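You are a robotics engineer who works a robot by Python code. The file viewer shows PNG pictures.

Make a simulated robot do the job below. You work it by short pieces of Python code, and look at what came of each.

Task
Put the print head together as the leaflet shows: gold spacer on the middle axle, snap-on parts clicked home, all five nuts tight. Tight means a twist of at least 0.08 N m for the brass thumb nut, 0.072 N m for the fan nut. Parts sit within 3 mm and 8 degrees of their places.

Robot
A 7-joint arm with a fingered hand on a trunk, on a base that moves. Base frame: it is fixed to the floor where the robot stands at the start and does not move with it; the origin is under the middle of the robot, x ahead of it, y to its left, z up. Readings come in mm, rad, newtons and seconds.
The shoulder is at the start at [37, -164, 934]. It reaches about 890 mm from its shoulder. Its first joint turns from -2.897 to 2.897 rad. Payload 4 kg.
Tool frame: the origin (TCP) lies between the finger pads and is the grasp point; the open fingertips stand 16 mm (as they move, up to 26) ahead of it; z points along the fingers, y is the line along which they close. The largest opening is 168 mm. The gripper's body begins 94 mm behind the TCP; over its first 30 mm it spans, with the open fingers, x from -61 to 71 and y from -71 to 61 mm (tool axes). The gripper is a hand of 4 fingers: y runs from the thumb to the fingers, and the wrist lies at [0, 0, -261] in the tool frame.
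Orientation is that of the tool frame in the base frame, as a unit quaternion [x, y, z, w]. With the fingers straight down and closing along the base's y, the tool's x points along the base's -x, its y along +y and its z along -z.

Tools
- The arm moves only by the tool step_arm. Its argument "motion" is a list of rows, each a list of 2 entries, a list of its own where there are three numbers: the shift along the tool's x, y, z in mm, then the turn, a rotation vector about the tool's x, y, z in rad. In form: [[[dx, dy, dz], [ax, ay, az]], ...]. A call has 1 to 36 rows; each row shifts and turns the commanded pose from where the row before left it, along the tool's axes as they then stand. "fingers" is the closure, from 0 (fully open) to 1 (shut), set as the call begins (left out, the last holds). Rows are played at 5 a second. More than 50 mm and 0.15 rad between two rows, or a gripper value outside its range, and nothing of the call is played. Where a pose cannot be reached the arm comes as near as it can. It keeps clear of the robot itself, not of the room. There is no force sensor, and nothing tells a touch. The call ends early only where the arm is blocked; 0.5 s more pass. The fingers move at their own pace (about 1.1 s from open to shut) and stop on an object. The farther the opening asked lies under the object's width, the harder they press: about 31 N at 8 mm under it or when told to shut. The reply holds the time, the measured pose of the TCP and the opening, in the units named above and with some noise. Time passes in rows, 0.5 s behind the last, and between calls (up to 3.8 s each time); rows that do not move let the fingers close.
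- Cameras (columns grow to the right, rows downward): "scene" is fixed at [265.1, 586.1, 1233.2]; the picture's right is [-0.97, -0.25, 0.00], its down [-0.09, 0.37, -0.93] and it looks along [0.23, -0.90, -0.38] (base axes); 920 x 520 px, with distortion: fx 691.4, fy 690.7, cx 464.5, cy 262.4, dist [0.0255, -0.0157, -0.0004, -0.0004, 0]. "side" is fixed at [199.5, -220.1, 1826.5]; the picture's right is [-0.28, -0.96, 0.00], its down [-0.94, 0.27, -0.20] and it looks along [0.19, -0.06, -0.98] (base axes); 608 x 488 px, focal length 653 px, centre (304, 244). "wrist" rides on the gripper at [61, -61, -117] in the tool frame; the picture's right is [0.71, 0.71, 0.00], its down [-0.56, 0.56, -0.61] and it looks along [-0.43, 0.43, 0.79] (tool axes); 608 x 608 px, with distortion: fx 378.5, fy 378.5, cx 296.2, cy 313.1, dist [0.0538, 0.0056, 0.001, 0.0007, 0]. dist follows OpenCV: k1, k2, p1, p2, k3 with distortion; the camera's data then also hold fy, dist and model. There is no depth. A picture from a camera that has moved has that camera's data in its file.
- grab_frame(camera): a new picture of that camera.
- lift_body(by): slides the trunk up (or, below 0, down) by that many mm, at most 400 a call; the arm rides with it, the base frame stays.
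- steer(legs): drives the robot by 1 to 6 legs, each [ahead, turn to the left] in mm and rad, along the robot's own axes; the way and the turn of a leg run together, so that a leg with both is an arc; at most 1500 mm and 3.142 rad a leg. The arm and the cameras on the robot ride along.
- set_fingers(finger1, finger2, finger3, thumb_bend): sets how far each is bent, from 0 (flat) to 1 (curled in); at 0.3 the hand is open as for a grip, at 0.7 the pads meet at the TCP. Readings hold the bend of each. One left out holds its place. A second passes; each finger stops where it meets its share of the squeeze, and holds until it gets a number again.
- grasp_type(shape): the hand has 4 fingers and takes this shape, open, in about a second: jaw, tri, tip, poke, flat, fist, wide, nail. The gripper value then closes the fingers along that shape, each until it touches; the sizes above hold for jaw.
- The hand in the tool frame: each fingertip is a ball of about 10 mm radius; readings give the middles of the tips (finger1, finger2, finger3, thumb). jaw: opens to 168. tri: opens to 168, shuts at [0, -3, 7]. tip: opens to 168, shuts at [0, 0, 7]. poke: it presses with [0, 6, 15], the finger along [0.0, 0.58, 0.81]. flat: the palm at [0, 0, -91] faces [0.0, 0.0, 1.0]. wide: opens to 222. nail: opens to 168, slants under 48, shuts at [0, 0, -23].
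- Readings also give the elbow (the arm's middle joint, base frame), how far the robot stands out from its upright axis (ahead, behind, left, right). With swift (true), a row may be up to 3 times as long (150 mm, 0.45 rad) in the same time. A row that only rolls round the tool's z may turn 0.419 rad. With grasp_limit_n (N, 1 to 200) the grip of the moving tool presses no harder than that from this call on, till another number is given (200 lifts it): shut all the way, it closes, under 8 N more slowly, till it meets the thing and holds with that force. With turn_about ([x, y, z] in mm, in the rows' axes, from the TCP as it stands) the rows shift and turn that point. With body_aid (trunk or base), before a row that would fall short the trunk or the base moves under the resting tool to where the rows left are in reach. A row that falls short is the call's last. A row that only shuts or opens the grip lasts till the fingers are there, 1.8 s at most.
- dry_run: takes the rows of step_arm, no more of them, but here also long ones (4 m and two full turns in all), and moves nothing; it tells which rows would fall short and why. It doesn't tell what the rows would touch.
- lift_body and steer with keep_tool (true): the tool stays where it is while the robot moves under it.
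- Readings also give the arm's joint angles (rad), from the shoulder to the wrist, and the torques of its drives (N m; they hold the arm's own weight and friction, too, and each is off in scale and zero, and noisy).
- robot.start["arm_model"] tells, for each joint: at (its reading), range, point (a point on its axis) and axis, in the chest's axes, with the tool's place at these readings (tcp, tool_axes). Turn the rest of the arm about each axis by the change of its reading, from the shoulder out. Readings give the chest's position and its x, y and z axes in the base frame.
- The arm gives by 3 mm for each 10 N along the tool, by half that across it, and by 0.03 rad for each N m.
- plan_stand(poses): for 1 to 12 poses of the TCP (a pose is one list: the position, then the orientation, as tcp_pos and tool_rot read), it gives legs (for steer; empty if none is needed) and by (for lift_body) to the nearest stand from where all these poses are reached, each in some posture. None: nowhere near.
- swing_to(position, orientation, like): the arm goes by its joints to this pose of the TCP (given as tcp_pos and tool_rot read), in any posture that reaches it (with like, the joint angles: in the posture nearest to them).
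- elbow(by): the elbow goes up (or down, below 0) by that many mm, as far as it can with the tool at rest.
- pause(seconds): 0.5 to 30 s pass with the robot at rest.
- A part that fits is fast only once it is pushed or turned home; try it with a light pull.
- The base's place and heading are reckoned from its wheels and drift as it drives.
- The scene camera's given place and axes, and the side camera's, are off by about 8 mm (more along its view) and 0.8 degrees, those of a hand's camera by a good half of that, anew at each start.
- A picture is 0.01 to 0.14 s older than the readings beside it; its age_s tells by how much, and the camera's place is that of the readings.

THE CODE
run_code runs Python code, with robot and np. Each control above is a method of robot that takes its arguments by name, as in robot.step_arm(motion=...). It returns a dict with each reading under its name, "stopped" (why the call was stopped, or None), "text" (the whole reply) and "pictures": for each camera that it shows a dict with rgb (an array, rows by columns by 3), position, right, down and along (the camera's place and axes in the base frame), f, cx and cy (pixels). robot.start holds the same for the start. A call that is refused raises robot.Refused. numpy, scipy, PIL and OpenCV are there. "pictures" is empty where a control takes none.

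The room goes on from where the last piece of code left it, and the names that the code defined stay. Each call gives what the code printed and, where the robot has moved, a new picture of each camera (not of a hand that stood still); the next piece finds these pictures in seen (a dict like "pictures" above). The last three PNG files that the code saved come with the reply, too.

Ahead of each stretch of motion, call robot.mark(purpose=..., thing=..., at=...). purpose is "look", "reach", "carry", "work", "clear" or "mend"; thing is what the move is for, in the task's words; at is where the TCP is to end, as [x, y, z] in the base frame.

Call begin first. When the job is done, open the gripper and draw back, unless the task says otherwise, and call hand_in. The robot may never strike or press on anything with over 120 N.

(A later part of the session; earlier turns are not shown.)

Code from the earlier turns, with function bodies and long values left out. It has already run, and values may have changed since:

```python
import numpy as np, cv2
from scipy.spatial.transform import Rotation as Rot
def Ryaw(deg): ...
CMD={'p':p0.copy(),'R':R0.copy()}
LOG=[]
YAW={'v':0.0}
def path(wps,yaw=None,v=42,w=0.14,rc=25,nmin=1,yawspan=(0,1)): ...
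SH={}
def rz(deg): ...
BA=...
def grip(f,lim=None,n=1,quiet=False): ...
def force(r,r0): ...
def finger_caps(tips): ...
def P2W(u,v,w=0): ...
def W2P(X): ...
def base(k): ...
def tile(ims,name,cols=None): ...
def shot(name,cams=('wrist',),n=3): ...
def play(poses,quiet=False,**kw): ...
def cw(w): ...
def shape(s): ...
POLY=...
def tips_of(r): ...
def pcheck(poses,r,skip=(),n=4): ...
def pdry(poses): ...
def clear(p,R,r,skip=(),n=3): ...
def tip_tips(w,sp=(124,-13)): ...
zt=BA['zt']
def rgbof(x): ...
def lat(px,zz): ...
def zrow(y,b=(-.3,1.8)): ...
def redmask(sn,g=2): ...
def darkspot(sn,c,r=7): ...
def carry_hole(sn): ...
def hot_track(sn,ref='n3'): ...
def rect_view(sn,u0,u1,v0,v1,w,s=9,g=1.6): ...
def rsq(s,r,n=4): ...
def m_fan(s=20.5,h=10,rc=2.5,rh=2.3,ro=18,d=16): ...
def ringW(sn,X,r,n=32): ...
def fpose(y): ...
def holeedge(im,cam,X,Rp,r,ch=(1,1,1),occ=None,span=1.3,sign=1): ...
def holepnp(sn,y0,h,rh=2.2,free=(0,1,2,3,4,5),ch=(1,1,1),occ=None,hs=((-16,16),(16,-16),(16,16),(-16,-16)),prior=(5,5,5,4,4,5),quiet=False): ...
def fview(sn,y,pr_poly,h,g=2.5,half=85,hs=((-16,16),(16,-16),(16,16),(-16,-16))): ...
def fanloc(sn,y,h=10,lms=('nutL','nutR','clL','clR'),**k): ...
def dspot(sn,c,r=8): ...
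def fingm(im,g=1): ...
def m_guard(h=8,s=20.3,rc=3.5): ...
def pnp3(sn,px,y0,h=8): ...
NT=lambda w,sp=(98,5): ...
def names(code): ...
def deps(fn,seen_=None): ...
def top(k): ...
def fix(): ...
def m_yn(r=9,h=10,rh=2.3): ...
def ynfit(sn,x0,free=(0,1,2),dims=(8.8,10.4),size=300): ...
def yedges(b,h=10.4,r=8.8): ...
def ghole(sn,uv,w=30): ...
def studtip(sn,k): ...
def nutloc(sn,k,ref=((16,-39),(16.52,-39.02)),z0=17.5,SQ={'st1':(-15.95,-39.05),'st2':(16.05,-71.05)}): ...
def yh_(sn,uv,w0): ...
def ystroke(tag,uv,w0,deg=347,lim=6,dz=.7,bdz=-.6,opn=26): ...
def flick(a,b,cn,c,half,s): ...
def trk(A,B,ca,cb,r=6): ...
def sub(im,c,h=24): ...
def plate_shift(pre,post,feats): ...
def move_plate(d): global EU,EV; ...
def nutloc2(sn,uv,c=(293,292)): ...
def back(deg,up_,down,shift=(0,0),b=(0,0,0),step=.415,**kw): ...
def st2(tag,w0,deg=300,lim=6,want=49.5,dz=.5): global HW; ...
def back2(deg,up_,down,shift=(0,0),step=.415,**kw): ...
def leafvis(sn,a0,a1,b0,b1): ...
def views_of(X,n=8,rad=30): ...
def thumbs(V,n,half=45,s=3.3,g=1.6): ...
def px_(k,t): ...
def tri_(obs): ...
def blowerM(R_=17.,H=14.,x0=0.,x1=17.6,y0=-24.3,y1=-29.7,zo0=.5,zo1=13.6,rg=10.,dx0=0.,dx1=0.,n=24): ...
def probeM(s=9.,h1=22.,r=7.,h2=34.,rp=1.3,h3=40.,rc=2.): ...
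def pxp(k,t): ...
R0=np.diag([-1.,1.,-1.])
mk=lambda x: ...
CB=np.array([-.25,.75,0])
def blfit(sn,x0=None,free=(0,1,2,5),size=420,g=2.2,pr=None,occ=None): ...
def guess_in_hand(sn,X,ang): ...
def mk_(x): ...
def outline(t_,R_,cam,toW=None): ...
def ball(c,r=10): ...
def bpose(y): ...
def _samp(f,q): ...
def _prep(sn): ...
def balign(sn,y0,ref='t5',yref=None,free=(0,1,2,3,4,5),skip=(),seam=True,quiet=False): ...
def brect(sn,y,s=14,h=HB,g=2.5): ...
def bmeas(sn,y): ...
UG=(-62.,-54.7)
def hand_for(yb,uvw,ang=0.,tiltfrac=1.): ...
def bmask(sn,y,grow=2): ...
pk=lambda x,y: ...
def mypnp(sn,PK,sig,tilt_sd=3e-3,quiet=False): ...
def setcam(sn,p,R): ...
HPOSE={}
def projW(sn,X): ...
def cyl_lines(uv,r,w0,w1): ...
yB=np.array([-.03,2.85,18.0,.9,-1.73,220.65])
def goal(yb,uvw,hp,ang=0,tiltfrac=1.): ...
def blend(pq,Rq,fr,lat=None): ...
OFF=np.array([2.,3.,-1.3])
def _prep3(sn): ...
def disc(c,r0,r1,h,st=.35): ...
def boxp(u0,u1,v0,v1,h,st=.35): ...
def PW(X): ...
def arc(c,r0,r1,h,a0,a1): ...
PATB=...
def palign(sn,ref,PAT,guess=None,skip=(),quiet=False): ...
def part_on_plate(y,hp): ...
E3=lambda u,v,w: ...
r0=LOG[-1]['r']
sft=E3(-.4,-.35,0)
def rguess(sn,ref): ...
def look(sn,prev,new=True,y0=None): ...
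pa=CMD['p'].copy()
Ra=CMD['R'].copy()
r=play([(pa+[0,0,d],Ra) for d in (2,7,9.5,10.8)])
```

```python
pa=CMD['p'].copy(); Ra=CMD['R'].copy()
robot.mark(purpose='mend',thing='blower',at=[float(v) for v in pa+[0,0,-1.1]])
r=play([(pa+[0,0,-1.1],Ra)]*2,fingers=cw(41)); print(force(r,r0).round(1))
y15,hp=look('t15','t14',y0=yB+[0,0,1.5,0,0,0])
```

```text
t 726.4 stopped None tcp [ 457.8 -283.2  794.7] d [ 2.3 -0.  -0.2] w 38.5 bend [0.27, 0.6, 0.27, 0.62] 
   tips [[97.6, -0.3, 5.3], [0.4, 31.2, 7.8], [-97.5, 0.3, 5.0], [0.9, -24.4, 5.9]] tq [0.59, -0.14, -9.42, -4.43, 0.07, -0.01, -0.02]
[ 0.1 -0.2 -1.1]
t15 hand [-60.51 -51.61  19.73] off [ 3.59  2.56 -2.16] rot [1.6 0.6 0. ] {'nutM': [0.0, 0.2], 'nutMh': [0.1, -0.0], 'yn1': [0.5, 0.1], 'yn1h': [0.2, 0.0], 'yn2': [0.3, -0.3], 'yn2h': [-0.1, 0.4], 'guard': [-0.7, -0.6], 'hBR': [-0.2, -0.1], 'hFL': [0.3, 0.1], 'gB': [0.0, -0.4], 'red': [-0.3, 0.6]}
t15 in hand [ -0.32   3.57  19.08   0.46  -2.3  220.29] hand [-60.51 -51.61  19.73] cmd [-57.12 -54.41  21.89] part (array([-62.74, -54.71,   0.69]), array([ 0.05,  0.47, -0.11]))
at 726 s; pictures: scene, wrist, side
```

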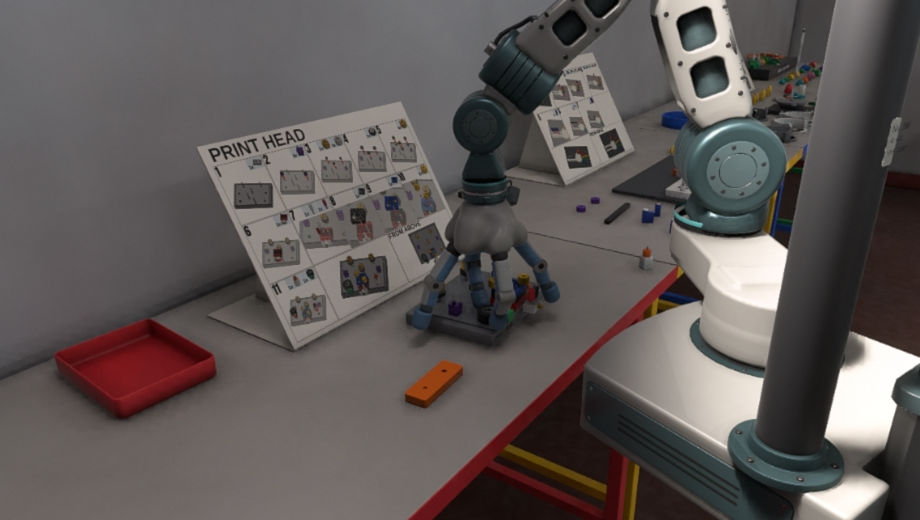

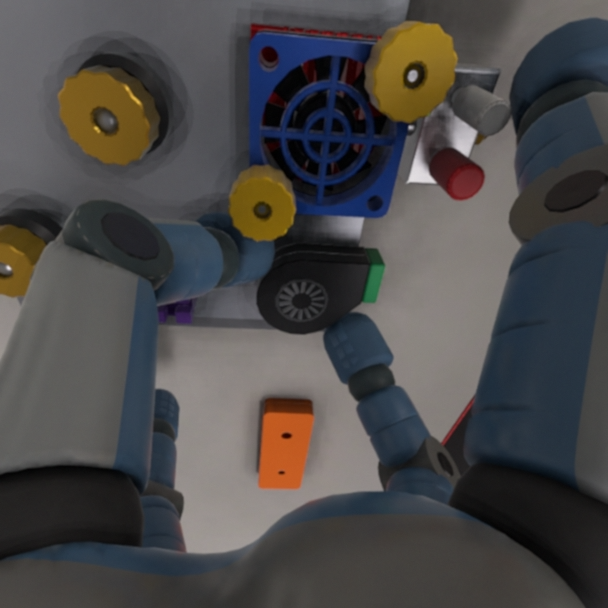

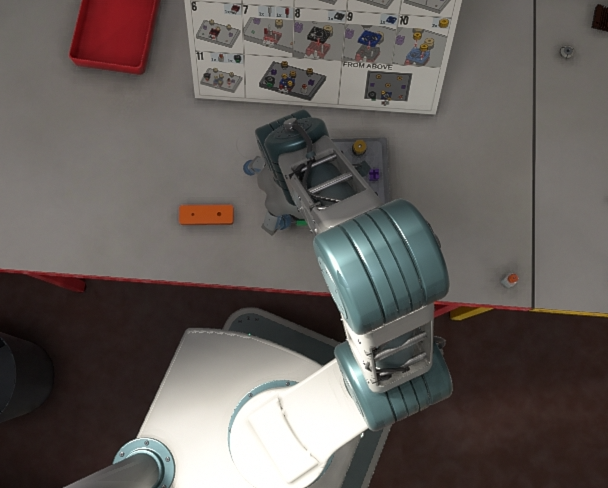

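```python
pa=CMD['p'].copy(); Ra=CMD['R'].copy()
robot.mark(purpose='work',thing='blower',at=[float(v) for v in pa])
r=play([(pa+[0,0,2.1],Ra)]); 
r=grip(1.0,lim=24,n=2); print(force(r,r0).round(1))
y16,hp=look('t16','t15',y0=y15+[0,0,2,0,0,0])
```

```text
t 727.1 stopped None tcp [ 457.3 -283.7  797.1] d [ 1.8 -0.5  0.1] w 40.5 bend [0.08, 0.6, 0.08, 0.6] 
   tips [[120.9, 0.5, -9.1], [-0.3, 29.7, 7.0], [-120.7, 0.1, -10.1], [0.1, -30.2, 7.6]] tq [0.55, 0.07, -8.9, -4.55, 0.09, -0.04, 0.0]
t 728.6 stopped None tcp [ 457.1 -283.2  796.7] d [ 1.6 -0.  -0.3] w 32.8 bend [0.17, 0.62, 0.18, 0.63] 
   tips [[109.4, 0.8, -0.9], [-0.4, 26.6, 6.9], [-109.2, 0.2, -1.0], [-0.3, -21.8, 5.3]] tq [1.18, 0.62, -9.51, -5.02, 0.63, -0.23, 0.0]
[-1.4  2.  -0.7]
t16 hand [-60.48 -52.82  21.39] off [ 2.4   2.84 -2.6 ] rot [-1.1  2.7  0.4] {'nutM': [0.0, 0.2], 'nutMh': [-0.0, -0.0], 'yn1': [0.2, -0.1], 'yn1h': [0.4, 0.1], 'yn2': [-0.1, -0.2], 'yn2h': [-0.1, 0.3], 'guard': [-0.6, -0.6], 'hBR': [-0.2, -0.2], 'hFL': [0.2, 0.1], 'gB': [0.2, -0.2], 'red': [0.1, 0.5]}
t16 in hand [ -0.85   2.1   19.95   1.78  -2.78 220.2 ] hand [-60.48 -52.82  21.39] cmd [-57.12 -54.41  23.99] part (array([-62.11, -54.54,   1.46]), array([ 1.23, -0.12, -0.15]))
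at 729 s; pictures: scene, wrist, side
```

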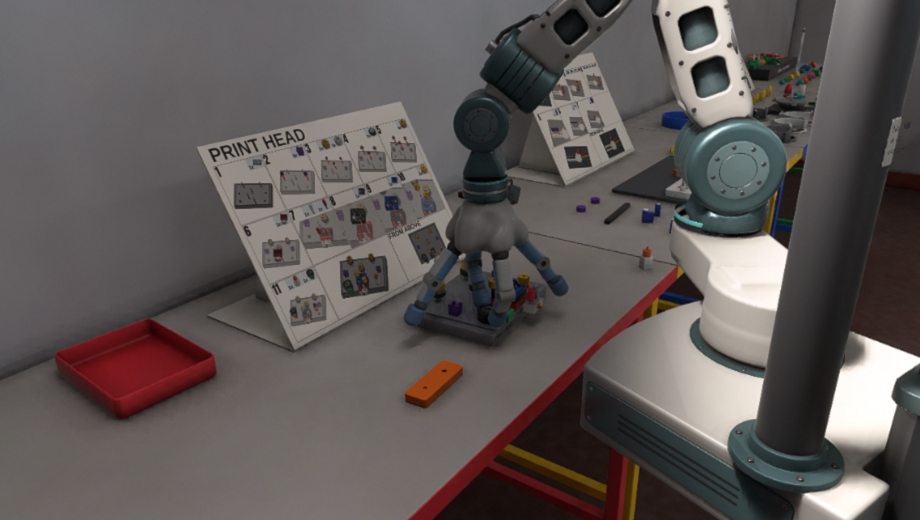

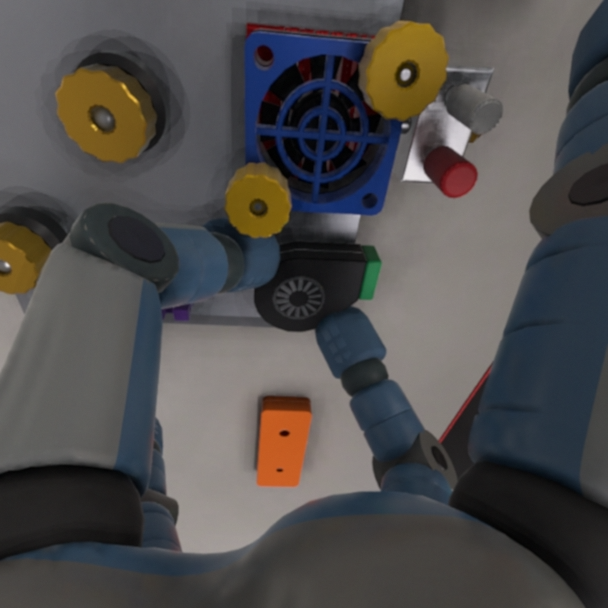

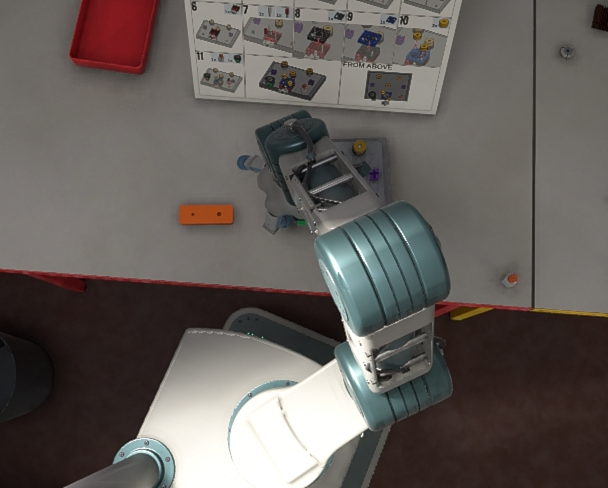

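```python
pa=CMD['p'].copy(); Ra=CMD['R'].copy()
r=play([(pa+[0,0,-d],Ra) for d in (2.5,5.5,8.5,11,12.5)]); print(force(r,r0).round(1))
y17,hp=look('t17','t16',y0=y16)
```

```text
t 729.9 stopped None tcp [ 457.2 -284.1  792.3] d [ 1.7 -0.9  7.8] w 33.4 bend [0.28, 0.62, 0.27, 0.63] 
   tips [[96.1, -0.9, 4.8], [-0.1, 25.9, 6.2], [-98.2, 0.1, 4.8], [-0.3, -21.8, 5.3]] tq [0.56, 0.9, -3.71, -1.95, 0.65, -1.12, -0.02]
[-4.2  1.8 21.4]
t17 hand [-60.86 -52.85  17.29] off [2.47 3.22 5.8 ] rot [ 3.3 -2.1  0.7] {'nutM': [0.1, 0.3], 'nutMh': [-0.0, 0.1], 'yn1': [0.2, -0.0], 'yn1h': [0.2, -0.1], 'yn2': [0.4, -0.2], 'yn2h': [-0.4, 0.5], 'guard': [-0.6, -0.8], 'hBR': [-0.1, -0.2], 'hFL': [0.5, 0.1], 'gB': [0.2, -0.3], 'red': [-0.4, 0.8]}
t17 in hand [ -0.5    2.45  17.85   0.85  -2.26 220.22] hand [-60.86 -52.85  17.29] cmd [-57.12 -54.41  11.49] part (array([-62.56, -54.97,  -0.53]), array([ 0.25,  0.31, -0.11]))
at 730 s; pictures: scene, wrist, side
```

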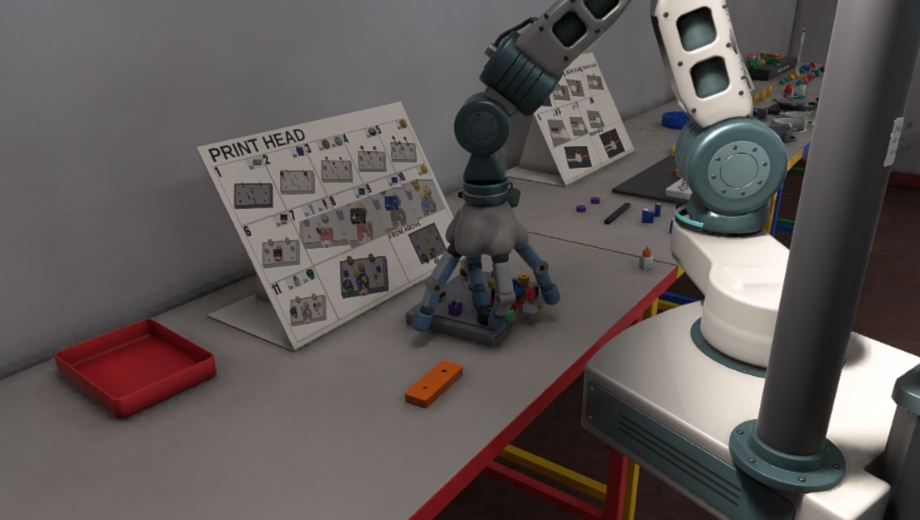

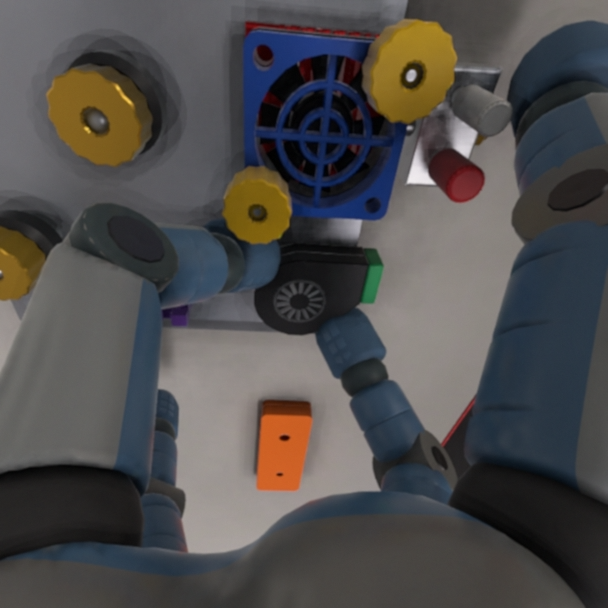

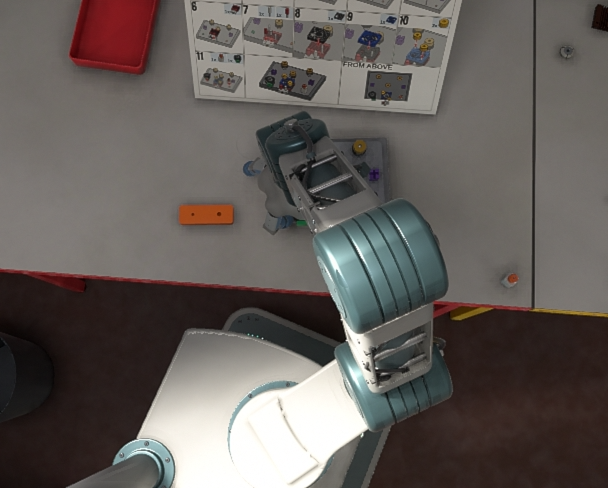

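```python
pa=CMD['p'].copy(); Ra=CMD['R'].copy()
r=play([(pa+[0,0,d],Ra) for d in (4,8,10,11.2)]); print(force(r,r0).round(1))
y18,hp=look('t18','t17',y0=y17)
```

```text
t 730.9 stopped None tcp [ 456.4 -282.4  794.8] d [ 0.9  0.8 -0.9] w 33.0 bend [0.28, 0.62, 0.27, 0.63] 
   tips [[96.1, -0.9, 4.8], [-0.1, 25.9, 6.2], [-98.2, 0.1, 4.8], [-0.3, -21.8, 5.3]] tq [0.06, 0.56, -10.04, -5.86, 0.22, -0.35, 0.02]
[-2.6  0.3 -1.5]
t18 hand [-60.91 -53.01  19.32] off [ 2.33  3.31 -3.37] rot [ 1.2  1.8 -1.1] {'nutM': [0.0, 0.2], 'nutMh': [-0.0, -0.1], 'yn1': [0.2, 0.1], 'yn1h': [0.2, 0.1], 'yn2h': [-0.2, 0.2], 'guard': [-0.6, -0.7], 'hBR': [-0.2, -0.2], 'hFL': [0.4, 0.0], 'gB': [0.3, -0.2], 'red': [-0.3, 0.6]}
t18 in hand [ -0.69   2.15  19.75   1.02  -2.58 220.15] hand [-60.91 -53.01  19.32] cmd [-57.12 -54.41  22.69] part (array([-62.55, -54.88,  -0.41]), array([ 0.47,  0.48, -0.25]))
at 731 s; pictures: scene, wrist, side
```

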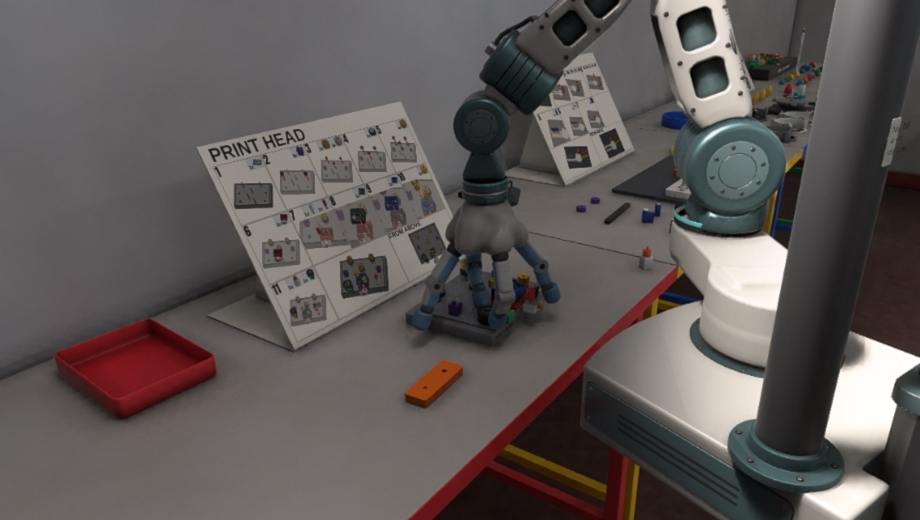

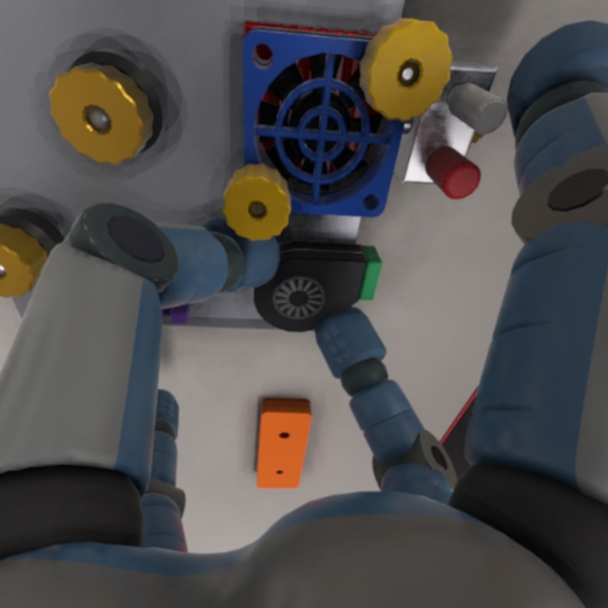

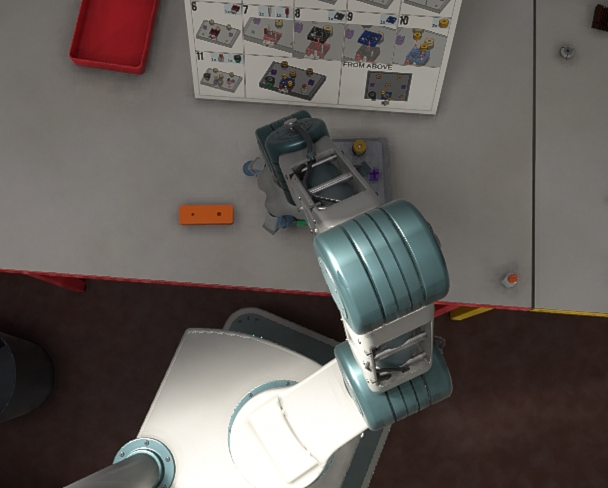

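```python
pa=CMD['p'].copy(); Ra=CMD['R'].copy()
r=play([(pa+[0,0,2.6],Ra)]); print(force(r,r0).round(1))
y19,hp=look('t19','t18',y0=y18)
```

```text
t 731.5 stopped None tcp [ 457.2 -283.3  798.8] d [ 1.7 -0.1  0.5] w 32.4 bend [0.28, 0.62, 0.27, 0.63] 
   tips [[96.1, -0.9, 4.8], [0.4, 26.1, 6.7], [-98.2, 0.1, 4.8], [-0.3, -21.8, 5.3]] tq [0.95, 0.46, -9.14, -5.21, 0.62, -0.25, 0.01]
[-2.1  1.6  0.7]
t19 hand [-60.6  -52.6   23.72] off [ 2.65  2.89 -1.57] rot [ 0.4 -1.5  0.5] {'nutM': [-0.0, 0.3], 'nutMh': [-0.0, 0.0], 'yn1': [0.2, -0.1], 'yn1h': [0.1, -0.1], 'yn2': [0.1, -0.4], 'yn2h': [-0.2, 0.7], 'guard': [-0.5, -0.5], 'hBR': [-0.2, -0.1], 'hFL': [0.2, 0.0], 'gB': [0.3, -0.0], 'red': [-0.1, 0.6]}
t19 in hand [ -0.55   2.17  19.74   1.6   -2.07 220.22] hand [-60.6  -52.6   23.72] cmd [-57.12 -54.41  25.29] part (array([-62.16, -54.55,   4.01]), array([ 0.65, -0.24, -0.13]))
at 731 s; pictures: scene, wrist, side
```

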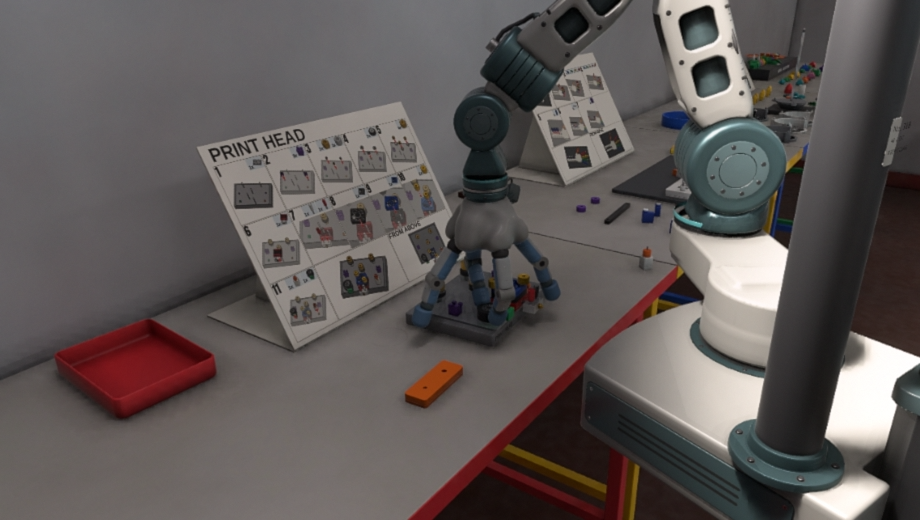

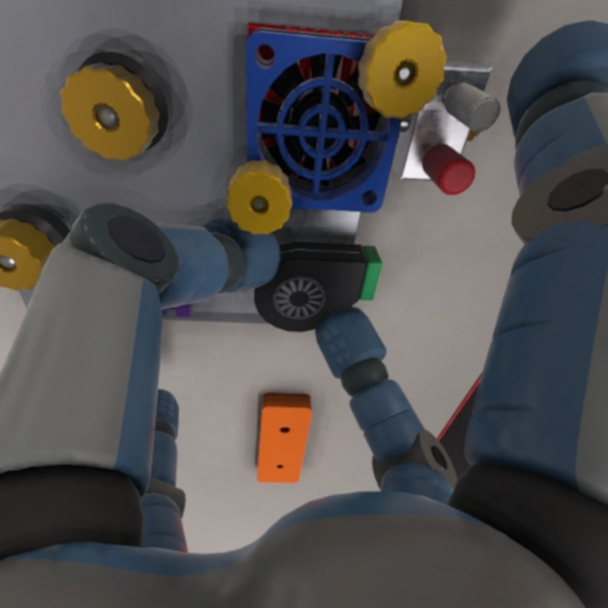

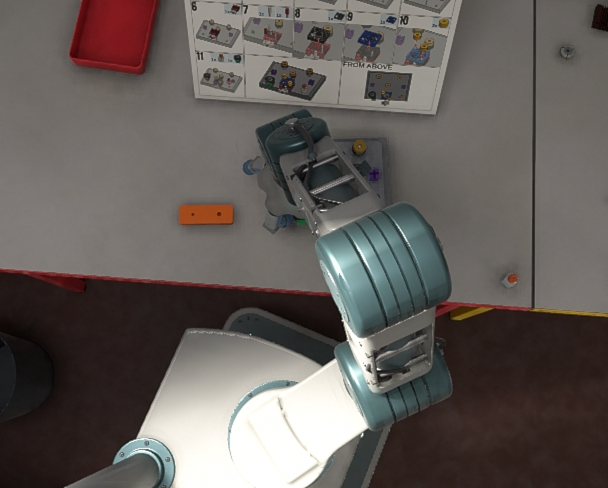

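```python
pa=CMD['p'].copy(); Ra=CMD['R'].copy()
robot.mark(purpose='mend',thing='blower',at=[float(v) for v in pa+[0,0,12]])
r=play([(pa+[0,0,-2.5],Ra),(pa+[0,0,-4.0],Ra)])
sft=Ra@np.array([-.4,.4,0])
r=play([(pa+[0,0,-4.0],Ra),(pa+[0,0,-3.5],Ra),(pa+[0,0,2],Ra),(pa+sft+[0,0,9],Ra),(pa+sft+[0,0,12],Ra)],fingers=cw(43))
y20,hp=look('t20','t19',y0=y19+[0,0,16,0,0,0])
```

```text
t 732.0 stopped None tcp [ 458.  -282.3  794.6] d [2.5 0.9 0.3] w 32.4 bend [0.28, 0.62, 0.27, 0.63] 
   tips [[96.1, -0.9, 4.8], [0.4, 26.1, 6.7], [-98.2, 0.1, 4.8], [-0.3, -21.8, 5.3]] tq [0.47, 0.29, -9.39, -4.54, 0.29, -0.19, 0.01]
t 734.0 stopped None tcp [ 456.5 -280.8  812.2] d [0.9 1.8 1.9] w 42.2 bend [0.04, 0.6, 0.04, 0.6] 
   tips [[124.1, -0.1, -13.2], [-0.2, 31.0, 7.1], [-124.1, 0.1, -13.2], [0.7, -30.5, 7.4]] tq [0.89, 0.13, -8.5, -4.61, -0.01, 0.02, -0.05]
t20 hand [-61.71 -52.8   36.12] off [ 2.64  3.46 -1.17] rot [ 3.1 -4.1 -1.7] {'nutM': [-0.1, 0.0], 'nutMh': [0.1, -0.2], 'yn1': [0.2, -0.0], 'yn1h': [0.0, 0.2], 'yn2h': [-0.0, 0.1], 'guard': [-0.3, -0.2], 'hBR': [-0.2, -0.1], 'hFL': [0.0, 0.0], 'gB': [0.2, -0.3], 'red': [0.1, 0.1]}
t20 in hand [ -0.5    1.42  35.42   0.33  -2.42 220.22] hand [-61.71 -52.8   36.12] cmd [-57.68 -54.46  37.28] part (array([-62.67, -54.62,   0.73]), array([ 0.09,  1.09, -0.25]))
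at 734 s; pictures: scene, wrist, side
```

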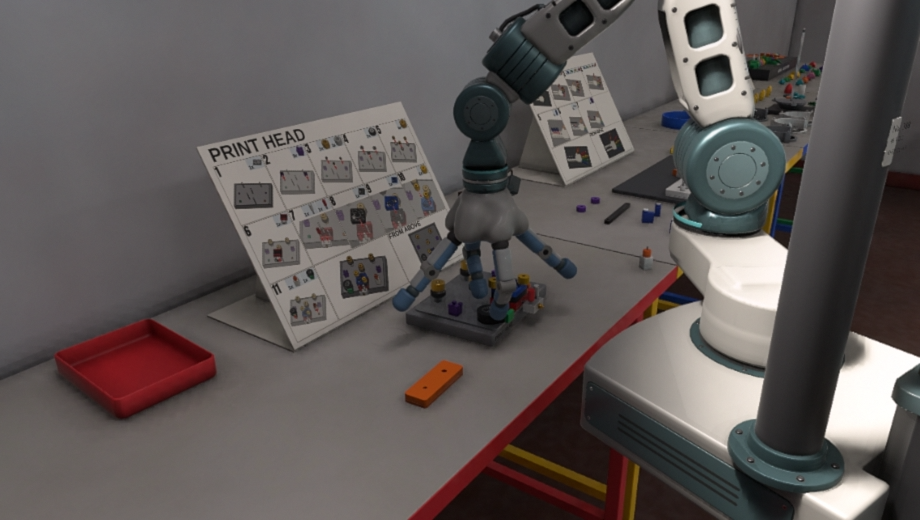

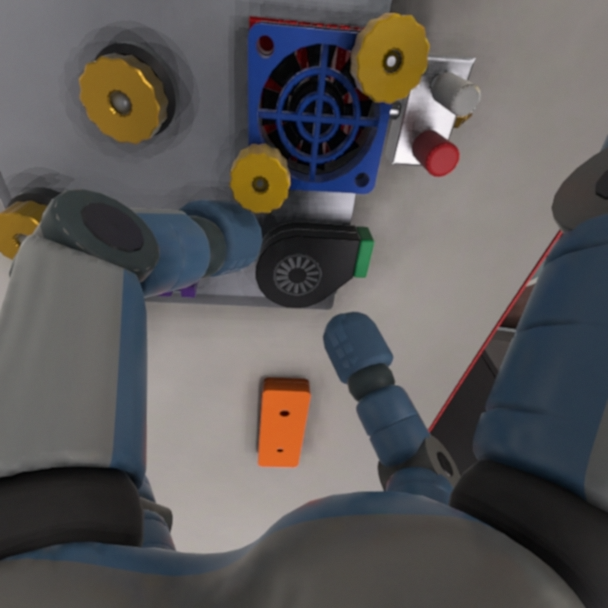

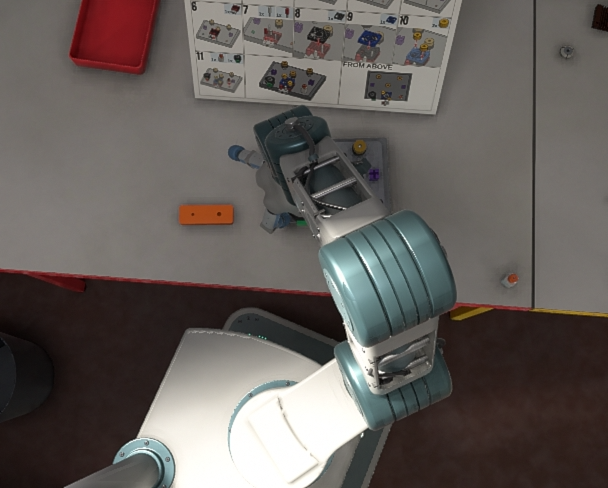

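```python
pa=CMD['p'].copy(); Ra=CMD['R'].copy(); r0=LOG[-1]['r']
robot.mark(purpose='work',thing='blower',at=[float(v) for v in pa+[0,0,-6]])
r=play([(pa,Ra),(pa+[0,0,-.5],Ra)]+[(pa+[0,0,-d],Ra) for d in (3,6,9,12,14.5,16)],fingers=1.0,grasp_limit_n=24); print(force(r,r0).round(1))
shot('t21',cams=('wrist',),n=3); hp=palign('t21','t8',PATB,guess=rguess('t21','t20'))
def bguess(hp,uvw):
    Rp=hp[1].T@rz(BA['pl'][2]-90); M=Rp@(R0@rz(220.2)).T; rv=np.degrees(Rot.from_matrix(M).as_rotvec()); return np.r_[(P2W(*uvw)-hp[0])@hp[1],rv[0],rv[1],220.2]
y21=balign('t21',bguess(hp,(-62.5,-54.9,-.4)),ref='t20',yref=y20,skip=('grille','rim105')); print(part_on_plate(y21,hp))
```

```text
t 737.3 stopped None tcp [ 456.9 -282.4  805.9] d [ 1.3  0.2 11.6] w 0.3 bend [0.26, 0.71, 0.24, 0.7] 
   tips [[99.0, -0.3, 3.9], [0.0, 5.4, 6.3], [-100.9, 0.1, 4.3], [0.0, -7.6, 5.8]] tq [-0.22, -0.38, -0.79, -0.08, -0.18, -1.11, 0.01]
[-3.1 -1.8 29. ]
t21 hand [-61.34 -53.21  30.97] off [2.15 3.21 9.68] rot [-0.2 -4.5  0.4] {'nutM': [-0.0, 0.1], 'nutMh': [-0.0, -0.0], 'yn1': [0.1, 0.1], 'yn1h': [0.1, 0.1], 'yn2': [0.1, -0.2], 'yn2h': [-0.3, 0.3], 'guard': [-0.3, -0.4], 'hBR': [-0.0, -0.1], 'hFL': [0.2, -0.0], 'gB': [0.2, -0.2], 'red': [-0.1, 0.4]}
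t21 aligned [ -1.     3.06  33.92  -0.97  -1.2  220.11] sd [0.23 0.44 0.73 0.63 1.07 0.32] {'greenj': 0.7, 'greenf': 0.9, 'greenl': 0.4, 'greenr': 0.9, 'seam': 2.4}
(array([-63.8 , -55.76,  -2.92]), array([-1.44,  1.05, -0.34]))
at 737 s; pictures: scene, wrist, side
```

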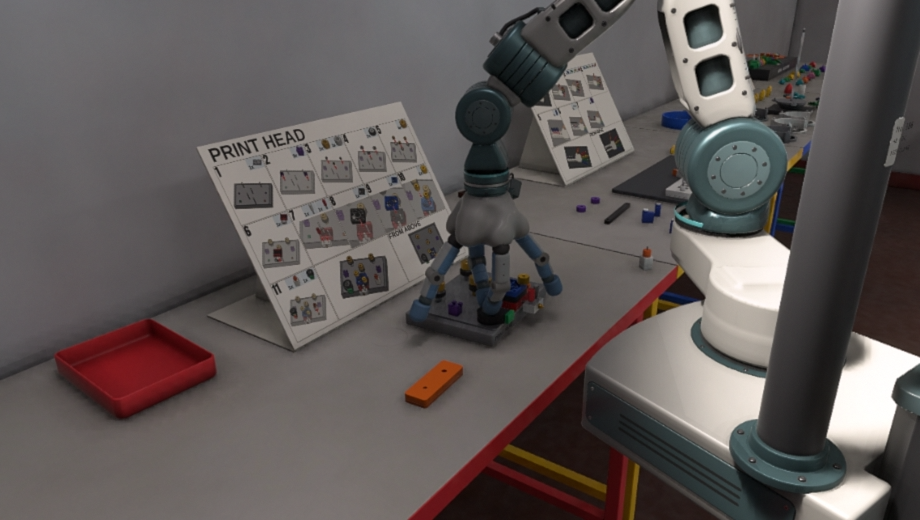

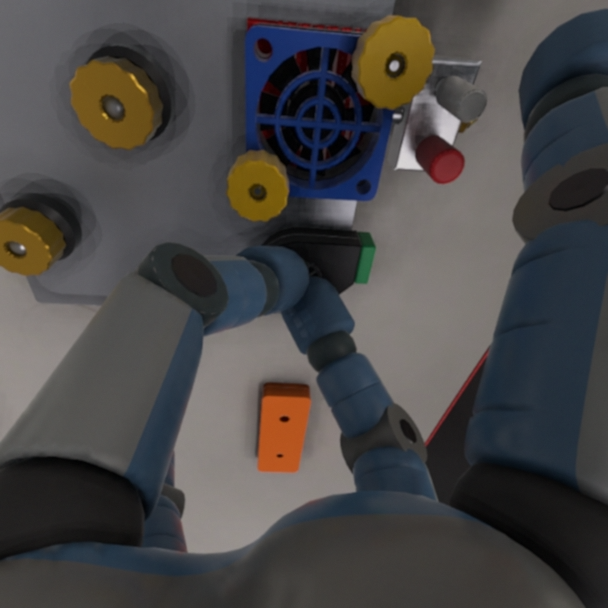

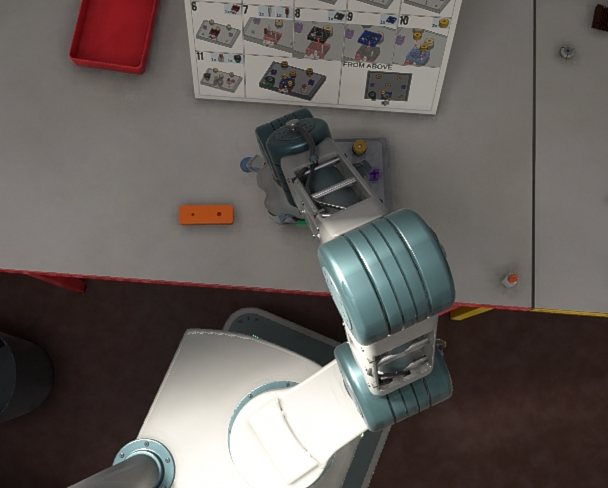

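```python
pa=CMD['p'].copy(); Ra=CMD['R'].copy()
robot.mark(purpose='clear',thing='blower',at=[float(v) for v in pa+[0,0,22]])
r=play([(pa+[0,0,d],Ra) for d in (5,12,16)])
r=play([(pa+[0,0,d],Ra) for d in (18,20)],fingers=cw(43))
shot('t22',cams=('wrist',),n=4); hp=palign('t22','t8',PATB,guess=rguess('t22','t20'))
y22=balign('t22',bguess(hp,(-62.5,-54.9,-.4)),ref='t8',yref=yB,skip=('rim105',)); print(part_on_plate(y22,hp))
y22b=balign('t22',y22,ref='t20',yref=y20,skip=()); hp2=palign('t22','t20',PATB,guess=hp); print(part_on_plate(y22b,hp2))
```

```text
t 738.3 stopped None tcp [ 456.9 -281.8  812. ] d [1.3 0.8 1.7] w 0.3 bend [0.27, 0.71, 0.27, 0.7] 
   tips [[97.4, 0.0, 5.4], [-0.2, 6.5, 6.6], [-97.1, -0.3, 4.9], [0.5, -6.2, 6.2]] tq [0.31, -0.24, -8.7, -4.89, 0.18, 0.04, 0.01]
t 739.2 stopped None tcp [ 456.7 -281.8  815.3] d [1.1 0.8 1. ] w 41.3 bend [0.06, 0.61, 0.06, 0.6] 
   tips [[121.1, 0.1, -10.8], [0.1, 31.0, 6.1], [-122.2, -0.2, -11.5], [-0.3, -30.9, 7.0]] tq [0.55, 0.09, -8.39, -4.85, 0.08, -0.09, 0.0]
t22 hand [-61.   -53.15  40.36] off [ 2.12  2.87 -0.93] rot [-0.9  2.6  0.1] {'nutM': [-0.1, 0.0], 'nutMh': [-0.0, -0.2], 'yn1': [0.1, -0.1], 'yn1h': [0.1, 0.1], 'yn2': [-0.1, 0.1], 'yn2h': [0.0, -0.0], 'guard': [-0.2, -0.1], 'hBR': [-0.2, -0.1], 'hFL': [0.0, 0.0], 'gB': [0.2, 0.1], 'red': [0.1, 0.2], 'nutLh': [0.5, 0.5]}
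t22 aligned [ -1.5    1.91  41.12   0.    -2.51 220.17] sd [0.08 0.13 0.16 0.33 0.24 0.14] {'grille': 2.5, 'greenj': 0.7, 'greenf': 1.0, 'greenl': 1.2, 'greenr': 1.2, 'rim124': 6.8, 'rim143': 1.5, 'rim162': 3.3, 'rim181': 4.3, 'seam': 3.8}
(array([-62.93, -54.96,  -0.75]), array([-0.22,  1.28, -0.3 ]))
t22 aligned [ -1.49   1.9   41.04  -0.12  -2.62 220.28] sd [0.05 0.07 0.08 0.2  0.14 0.09] {'grille': 2.0, 'greenj': 0.8, 'greenf': 0.9, 'greenl': 0.6, 'greenr': 0.4, 'rim105': 0.7, 'rim124': 4.5, 'rim143': 1.9, 'rim162': 2.6, 'rim181': 4.0, 'seam': 1.1}
t22 hand [-61.   -53.18  40.38] off [ 2.09  2.88 -0.9 ] rot [ 0.6 -0.3  0.5] {'nutM': [0.0, 0.1], 'nutMh': [-0.0, 0.1], 'yn1': [-0.1, -0.0], 'yn1h': [0.1, -0.0], 'yn2': [0.0, 0.1], 'yn2h': [0.0, -0.1], 'guard': [0.1, 0.0], 'hBR': [-0.0, 0.0], 'hFL': [0.0, -0.0], 'gB': [-0.0, 0.2], 'red': [-0.0, 0.0], 'nutLh': [-0.2, -0.2]}
(array([-62.94, -54.98,  -0.64]), array([-0.24,  1.47, -0.16]))
at 739 s; pictures: scene, wrist, side
```

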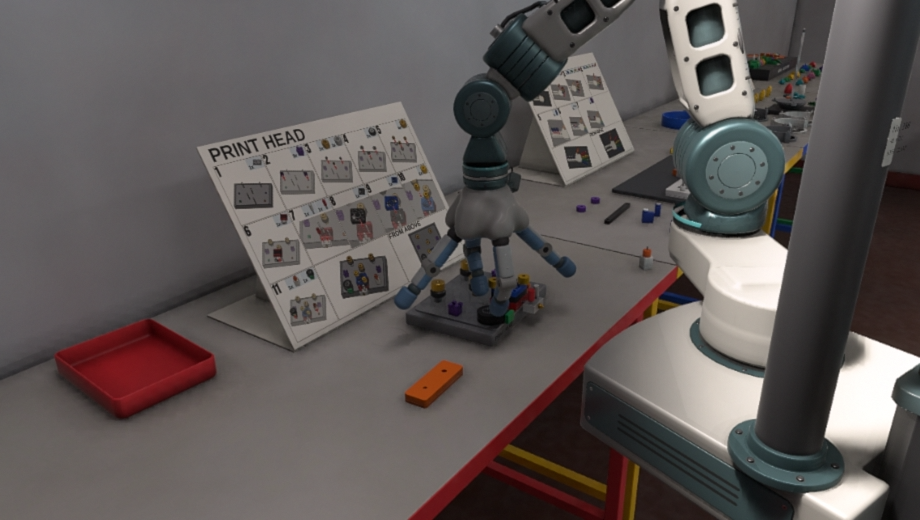

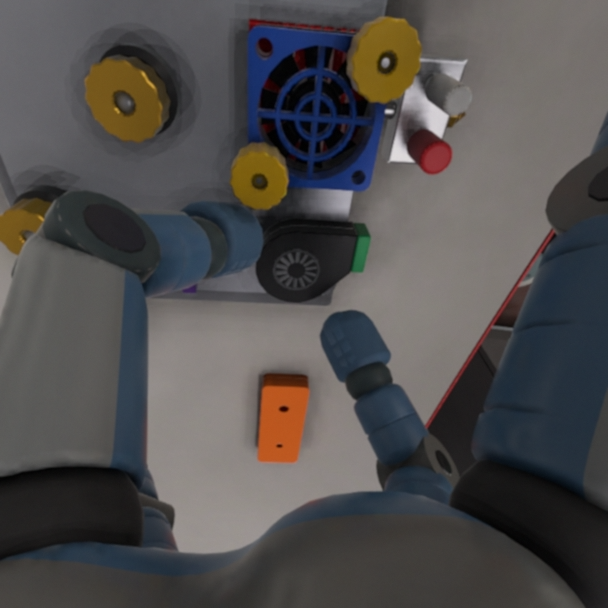

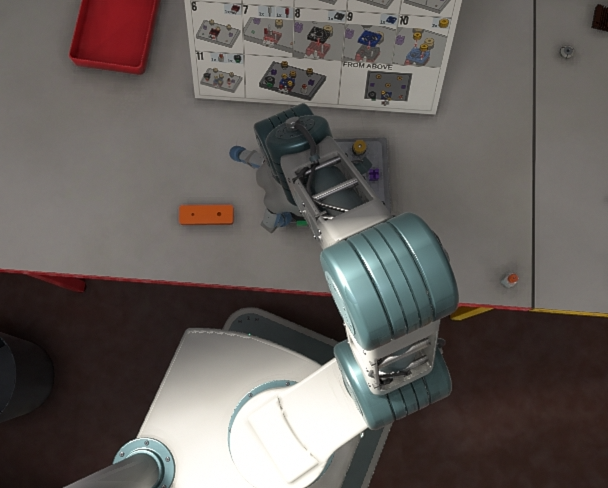

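```python
POLY['blowerM']=([tuple(P2W(UG[0]+a,UG[1]+b,0)[:2]) for a,b in [(18,0),(13,13),(0,18),(-13,13),(-18,0),(-13,-13),(0,-30),(18,-30)]],773-zt+14.6)
UO=tuple(W2P(base('orange'))[:2]); print(UO)
for w_ in (24.5,26.5):
    for rr in (15,20,23):
        print(w_,rr,clear(P2W(*UO,w_),Ryaw(-104.9),rr,skip=('orange','probe','plate','jig'),n=3))
PB=base('probe')
print(clear(PB+[0,0,24.5],Ryaw(-56.5),28,skip=('probe',)))
pa=CMD['p'].copy(); Ra=CMD['R'].copy()
up_=np.r_[pa[:2],773+82.]
print(clear(up_+OFF,Ryaw(34),tip_tips(168)),clear(up_+OFF,Ryaw(34),94))
```

```text
(np.float64(63.08589622824018), np.float64(-57.00710125055523))
24.5 15 [(-2.5, 'yn2M'), (1.0, 'fanM'), (3.7, 'st2')]
24.5 20 [(-4.3, 'yn2M'), (-2.4, 'fanM'), (2.3, 'st2')]
24.5 23 [(-5.1, 'yn2M'), (-4.9, 'fanM'), (1.5, 'st2')]
26.5 15 [(-1.7, 'yn2M'), (2.4, 'fanM'), (4.4, 'st2')]
26.5 20 [(-3.7, 'yn2M'), (-1.9, 'fanM'), (2.7, 'st2')]
26.5 23 [(-4.7, 'fanM'), (-4.4, 'yn2M'), (1.9, 'st2')]
[(149.3, 'jig'), (158.0, 'plate'), (179.5, 'orange')]
[(33.7, 'nutM'), (35.5, 'axM'), (45.8, 'whM')] [(33.8, 'nutM'), (34.2, 'whiteM'), (35.7, 'axM')]
at 739 s; pictures: none, as the robot has not moved
```

```python
for off in (-8,-12,-16,-20,-25):
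    print(off,[(w_,rr,clear(P2W(*UO,w_),Ryaw(-104.9+off),rr,skip=('orange','probe','plate','jig'),n=2)) for w_,rr in ((25,15),(27,15),(27,21))])
for off in (0,-10,-20,-30,-45):
    print('top',off,[(w_,rr,clear(P2W(*UO,w_),Ryaw(-104.9+off),rr,skip=('orange','probe','plate','jig'),n=1)) for w_,rr in ((35,14),(36.5,20))])
print([(np.round(a,1).tolist(),np.round(b,1).tolist(),c) for a,b,c in finger_caps(tips_of(15))[:4]])
# how well the capsule model fits the real finger: overlay on a jaw picture
im=SH['s21']['wrist']; L=[]
for A,B,rad in finger_caps(np.array(SH['s21']['log']['r']['fingertips'])):
    if rad==14.5: rad=12.5
    for t in (0,.5,1): L.append(ball(A+(B-A)*t+CB,rad))
T=np.ascontiguousarray(np.clip(im['f32']*1.5,0,255).astype(np.uint8)); T=cv2.resize(T,(1216,1216),interpolation=cv2.INTER_CUBIC)
for q in L: cv2.polylines(T,[np.round(q*2+.5).astype(np.int32)],False,(0,255,0),1,cv2.LINE_AA)
tile([T],'a.png',1)
```

```text
-8 [(25, 15, [(1.6, 'fanM'), (2.3, 'yn2M')]), (27, 15, [(2.7, 'yn2M'), (3.0, 'fanM')]), (27, 21, [(-2.5, 'fanM'), (1.4, 'yn2M')])]
-12 [(25, 15, [(1.9, 'fanM'), (4.7, 'yn2M')]), (27, 15, [(3.3, 'fanM'), (5.0, 'yn2M')]), (27, 21, [(-2.1, 'fanM'), (4.1, 'yn2M')])]
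-16 [(25, 15, [(2.3, 'fanM'), (7.2, 'yn2M')]), (27, 15, [(3.6, 'fanM'), (7.4, 'yn2M')]), (27, 21, [(-1.5, 'fanM'), (6.1, 'purpR')])]
-20 [(25, 15, [(2.9, 'fanM'), (9.5, 'purpR')]), (27, 15, [(4.2, 'fanM'), (9.9, 'yn2M')]), (27, 21, [(-0.8, 'fanM'), (6.9, 'purpR')])]
-25 [(25, 15, [(3.8, 'fanM'), (10.6, 'purpR')]), (27, 15, [(5.0, 'fanM'), (11.7, 'purpR')]), (27, 21, [(0.3, 'fanM'), (8.1, 'purpR')])]
top 0 [(35, 14, [(2.7, 'yn2M')]), (36.5, 20, [(-0.6, 'yn2M')])]
top -10 [(35, 14, [(6.7, 'yn2M')]), (36.5, 20, [(3.4, 'fanM')])]
top -20 [(35, 14, [(7.8, 'fanM')]), (36.5, 20, [(4.4, 'fanM')])]
top -30 [(35, 14, [(9.5, 'fanM')]), (36.5, 20, [(6.2, 'fanM')])]
top -45 [(35, 14, [(7.2, 'yn2M')]), (36.5, 20, [(4.6, 'yn2M')])]
[([45.0, 0.0, -96.0], [50.7, 0.0, -34.9], 13.0), ([50.7, 0.0, -34.9], [50.7, 0.0, -34.9], 14.5), ([50.7, 0.0, -34.9], [27.4, 0.0, -6.1], 11.0), ([27.6, 0.0, -4.6], [17.8, 0.0, 7.0], 12.0)]
at 739 s; pictures: a.png
```

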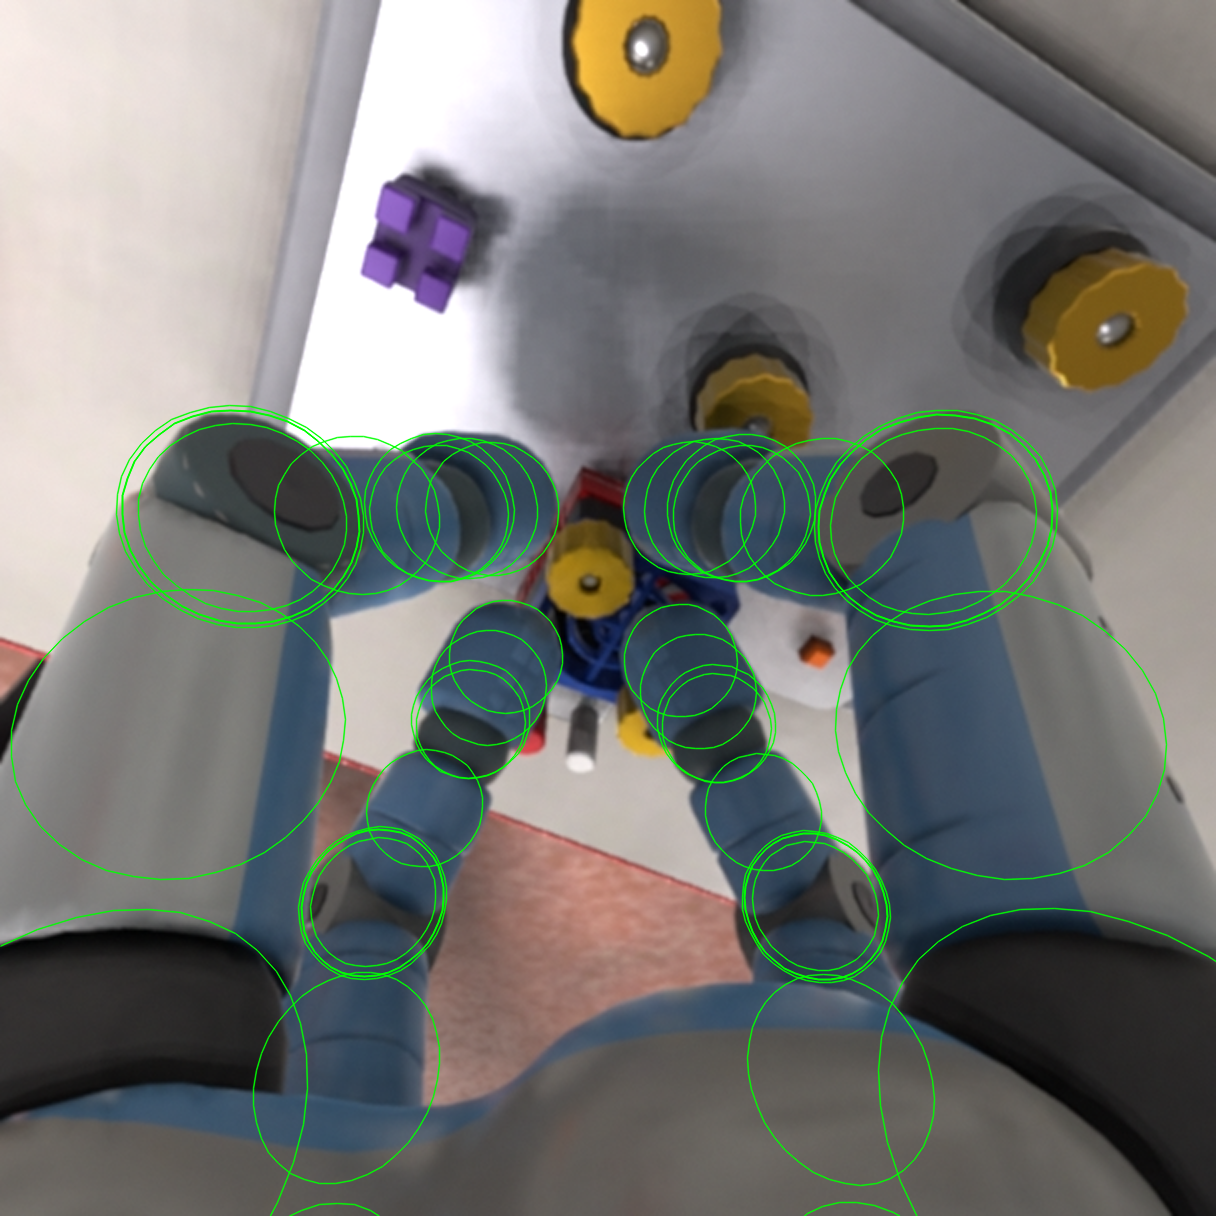

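```python
pa=CMD['p'].copy(); up_=np.r_[pa[:2],773+80.]
ps=blend(up_,Ryaw(YAW['v']),[.15,.45,.8,1],[0,.2,.7,1]); print(pcheck(ps,tip_tips(43),skip=('green','blowerM')))
robot.mark(purpose='clear',thing='blower',at=[float(v) for v in up_])
r=play(ps); r=shape('jaw')
shot('t23',cams=('wrist',),n=4)
hov=PB+[0,0,72]-np.array([.8,1,-1])
ps,y=path([np.r_[P2W(95,-55,0)[:2],773+80],hov],-71.5,rc=80,yawspan=(.05,.9))
print(len(ps),pcheck(ps[:5],94),pcheck(ps[3:],28),pdry(ps))
```

```text
[(4.7, 'yn1M'), (8.6, 'fanM'), (11.2, 'st1'), (361.3, 'wall')]
t 740.3 stopped None tcp [ 457.8 -282.   853.1] d [2.2 0.6 0.1] w 42.7 bend [0.04, 0.6, 0.04, 0.6] 
   tips [[123.5, -0.1, -13.3], [-0.1, 31.2, 7.6], [-123.6, -0.4, -13.0], [-0.3, -30.9, 7.0]] tq [1.01, -0.35, -7.92, -5.23, 0.06, -0.14, 0.02]
t 741.2 stopped None tcp [ 457.9 -282.1  852.9] d [ 2.3  0.5 -0.1] w 167.6 bend [0.29, 0.31, 0.29, 0.3] 
   tips [[95.5, 0.8, 6.4], [0.3, 92.2, 7.6], [-94.9, -0.2, 6.5], [0.5, -92.9, 7.1]] tq [0.52, 0.01, -7.96, -5.29, 0.11, -0.1, -0.01]
18 [(31.2, 'nutL'), (32.1, 'nutM'), (32.2, 'whiteM'), (32.5, 'axL')] [(10.3, 'probe'), (18.4, 'yn2M'), (18.9, 'st2'), (19.2, 'yn1M')] every row is in reach
at 741 s; pictures: scene, wrist, side
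```

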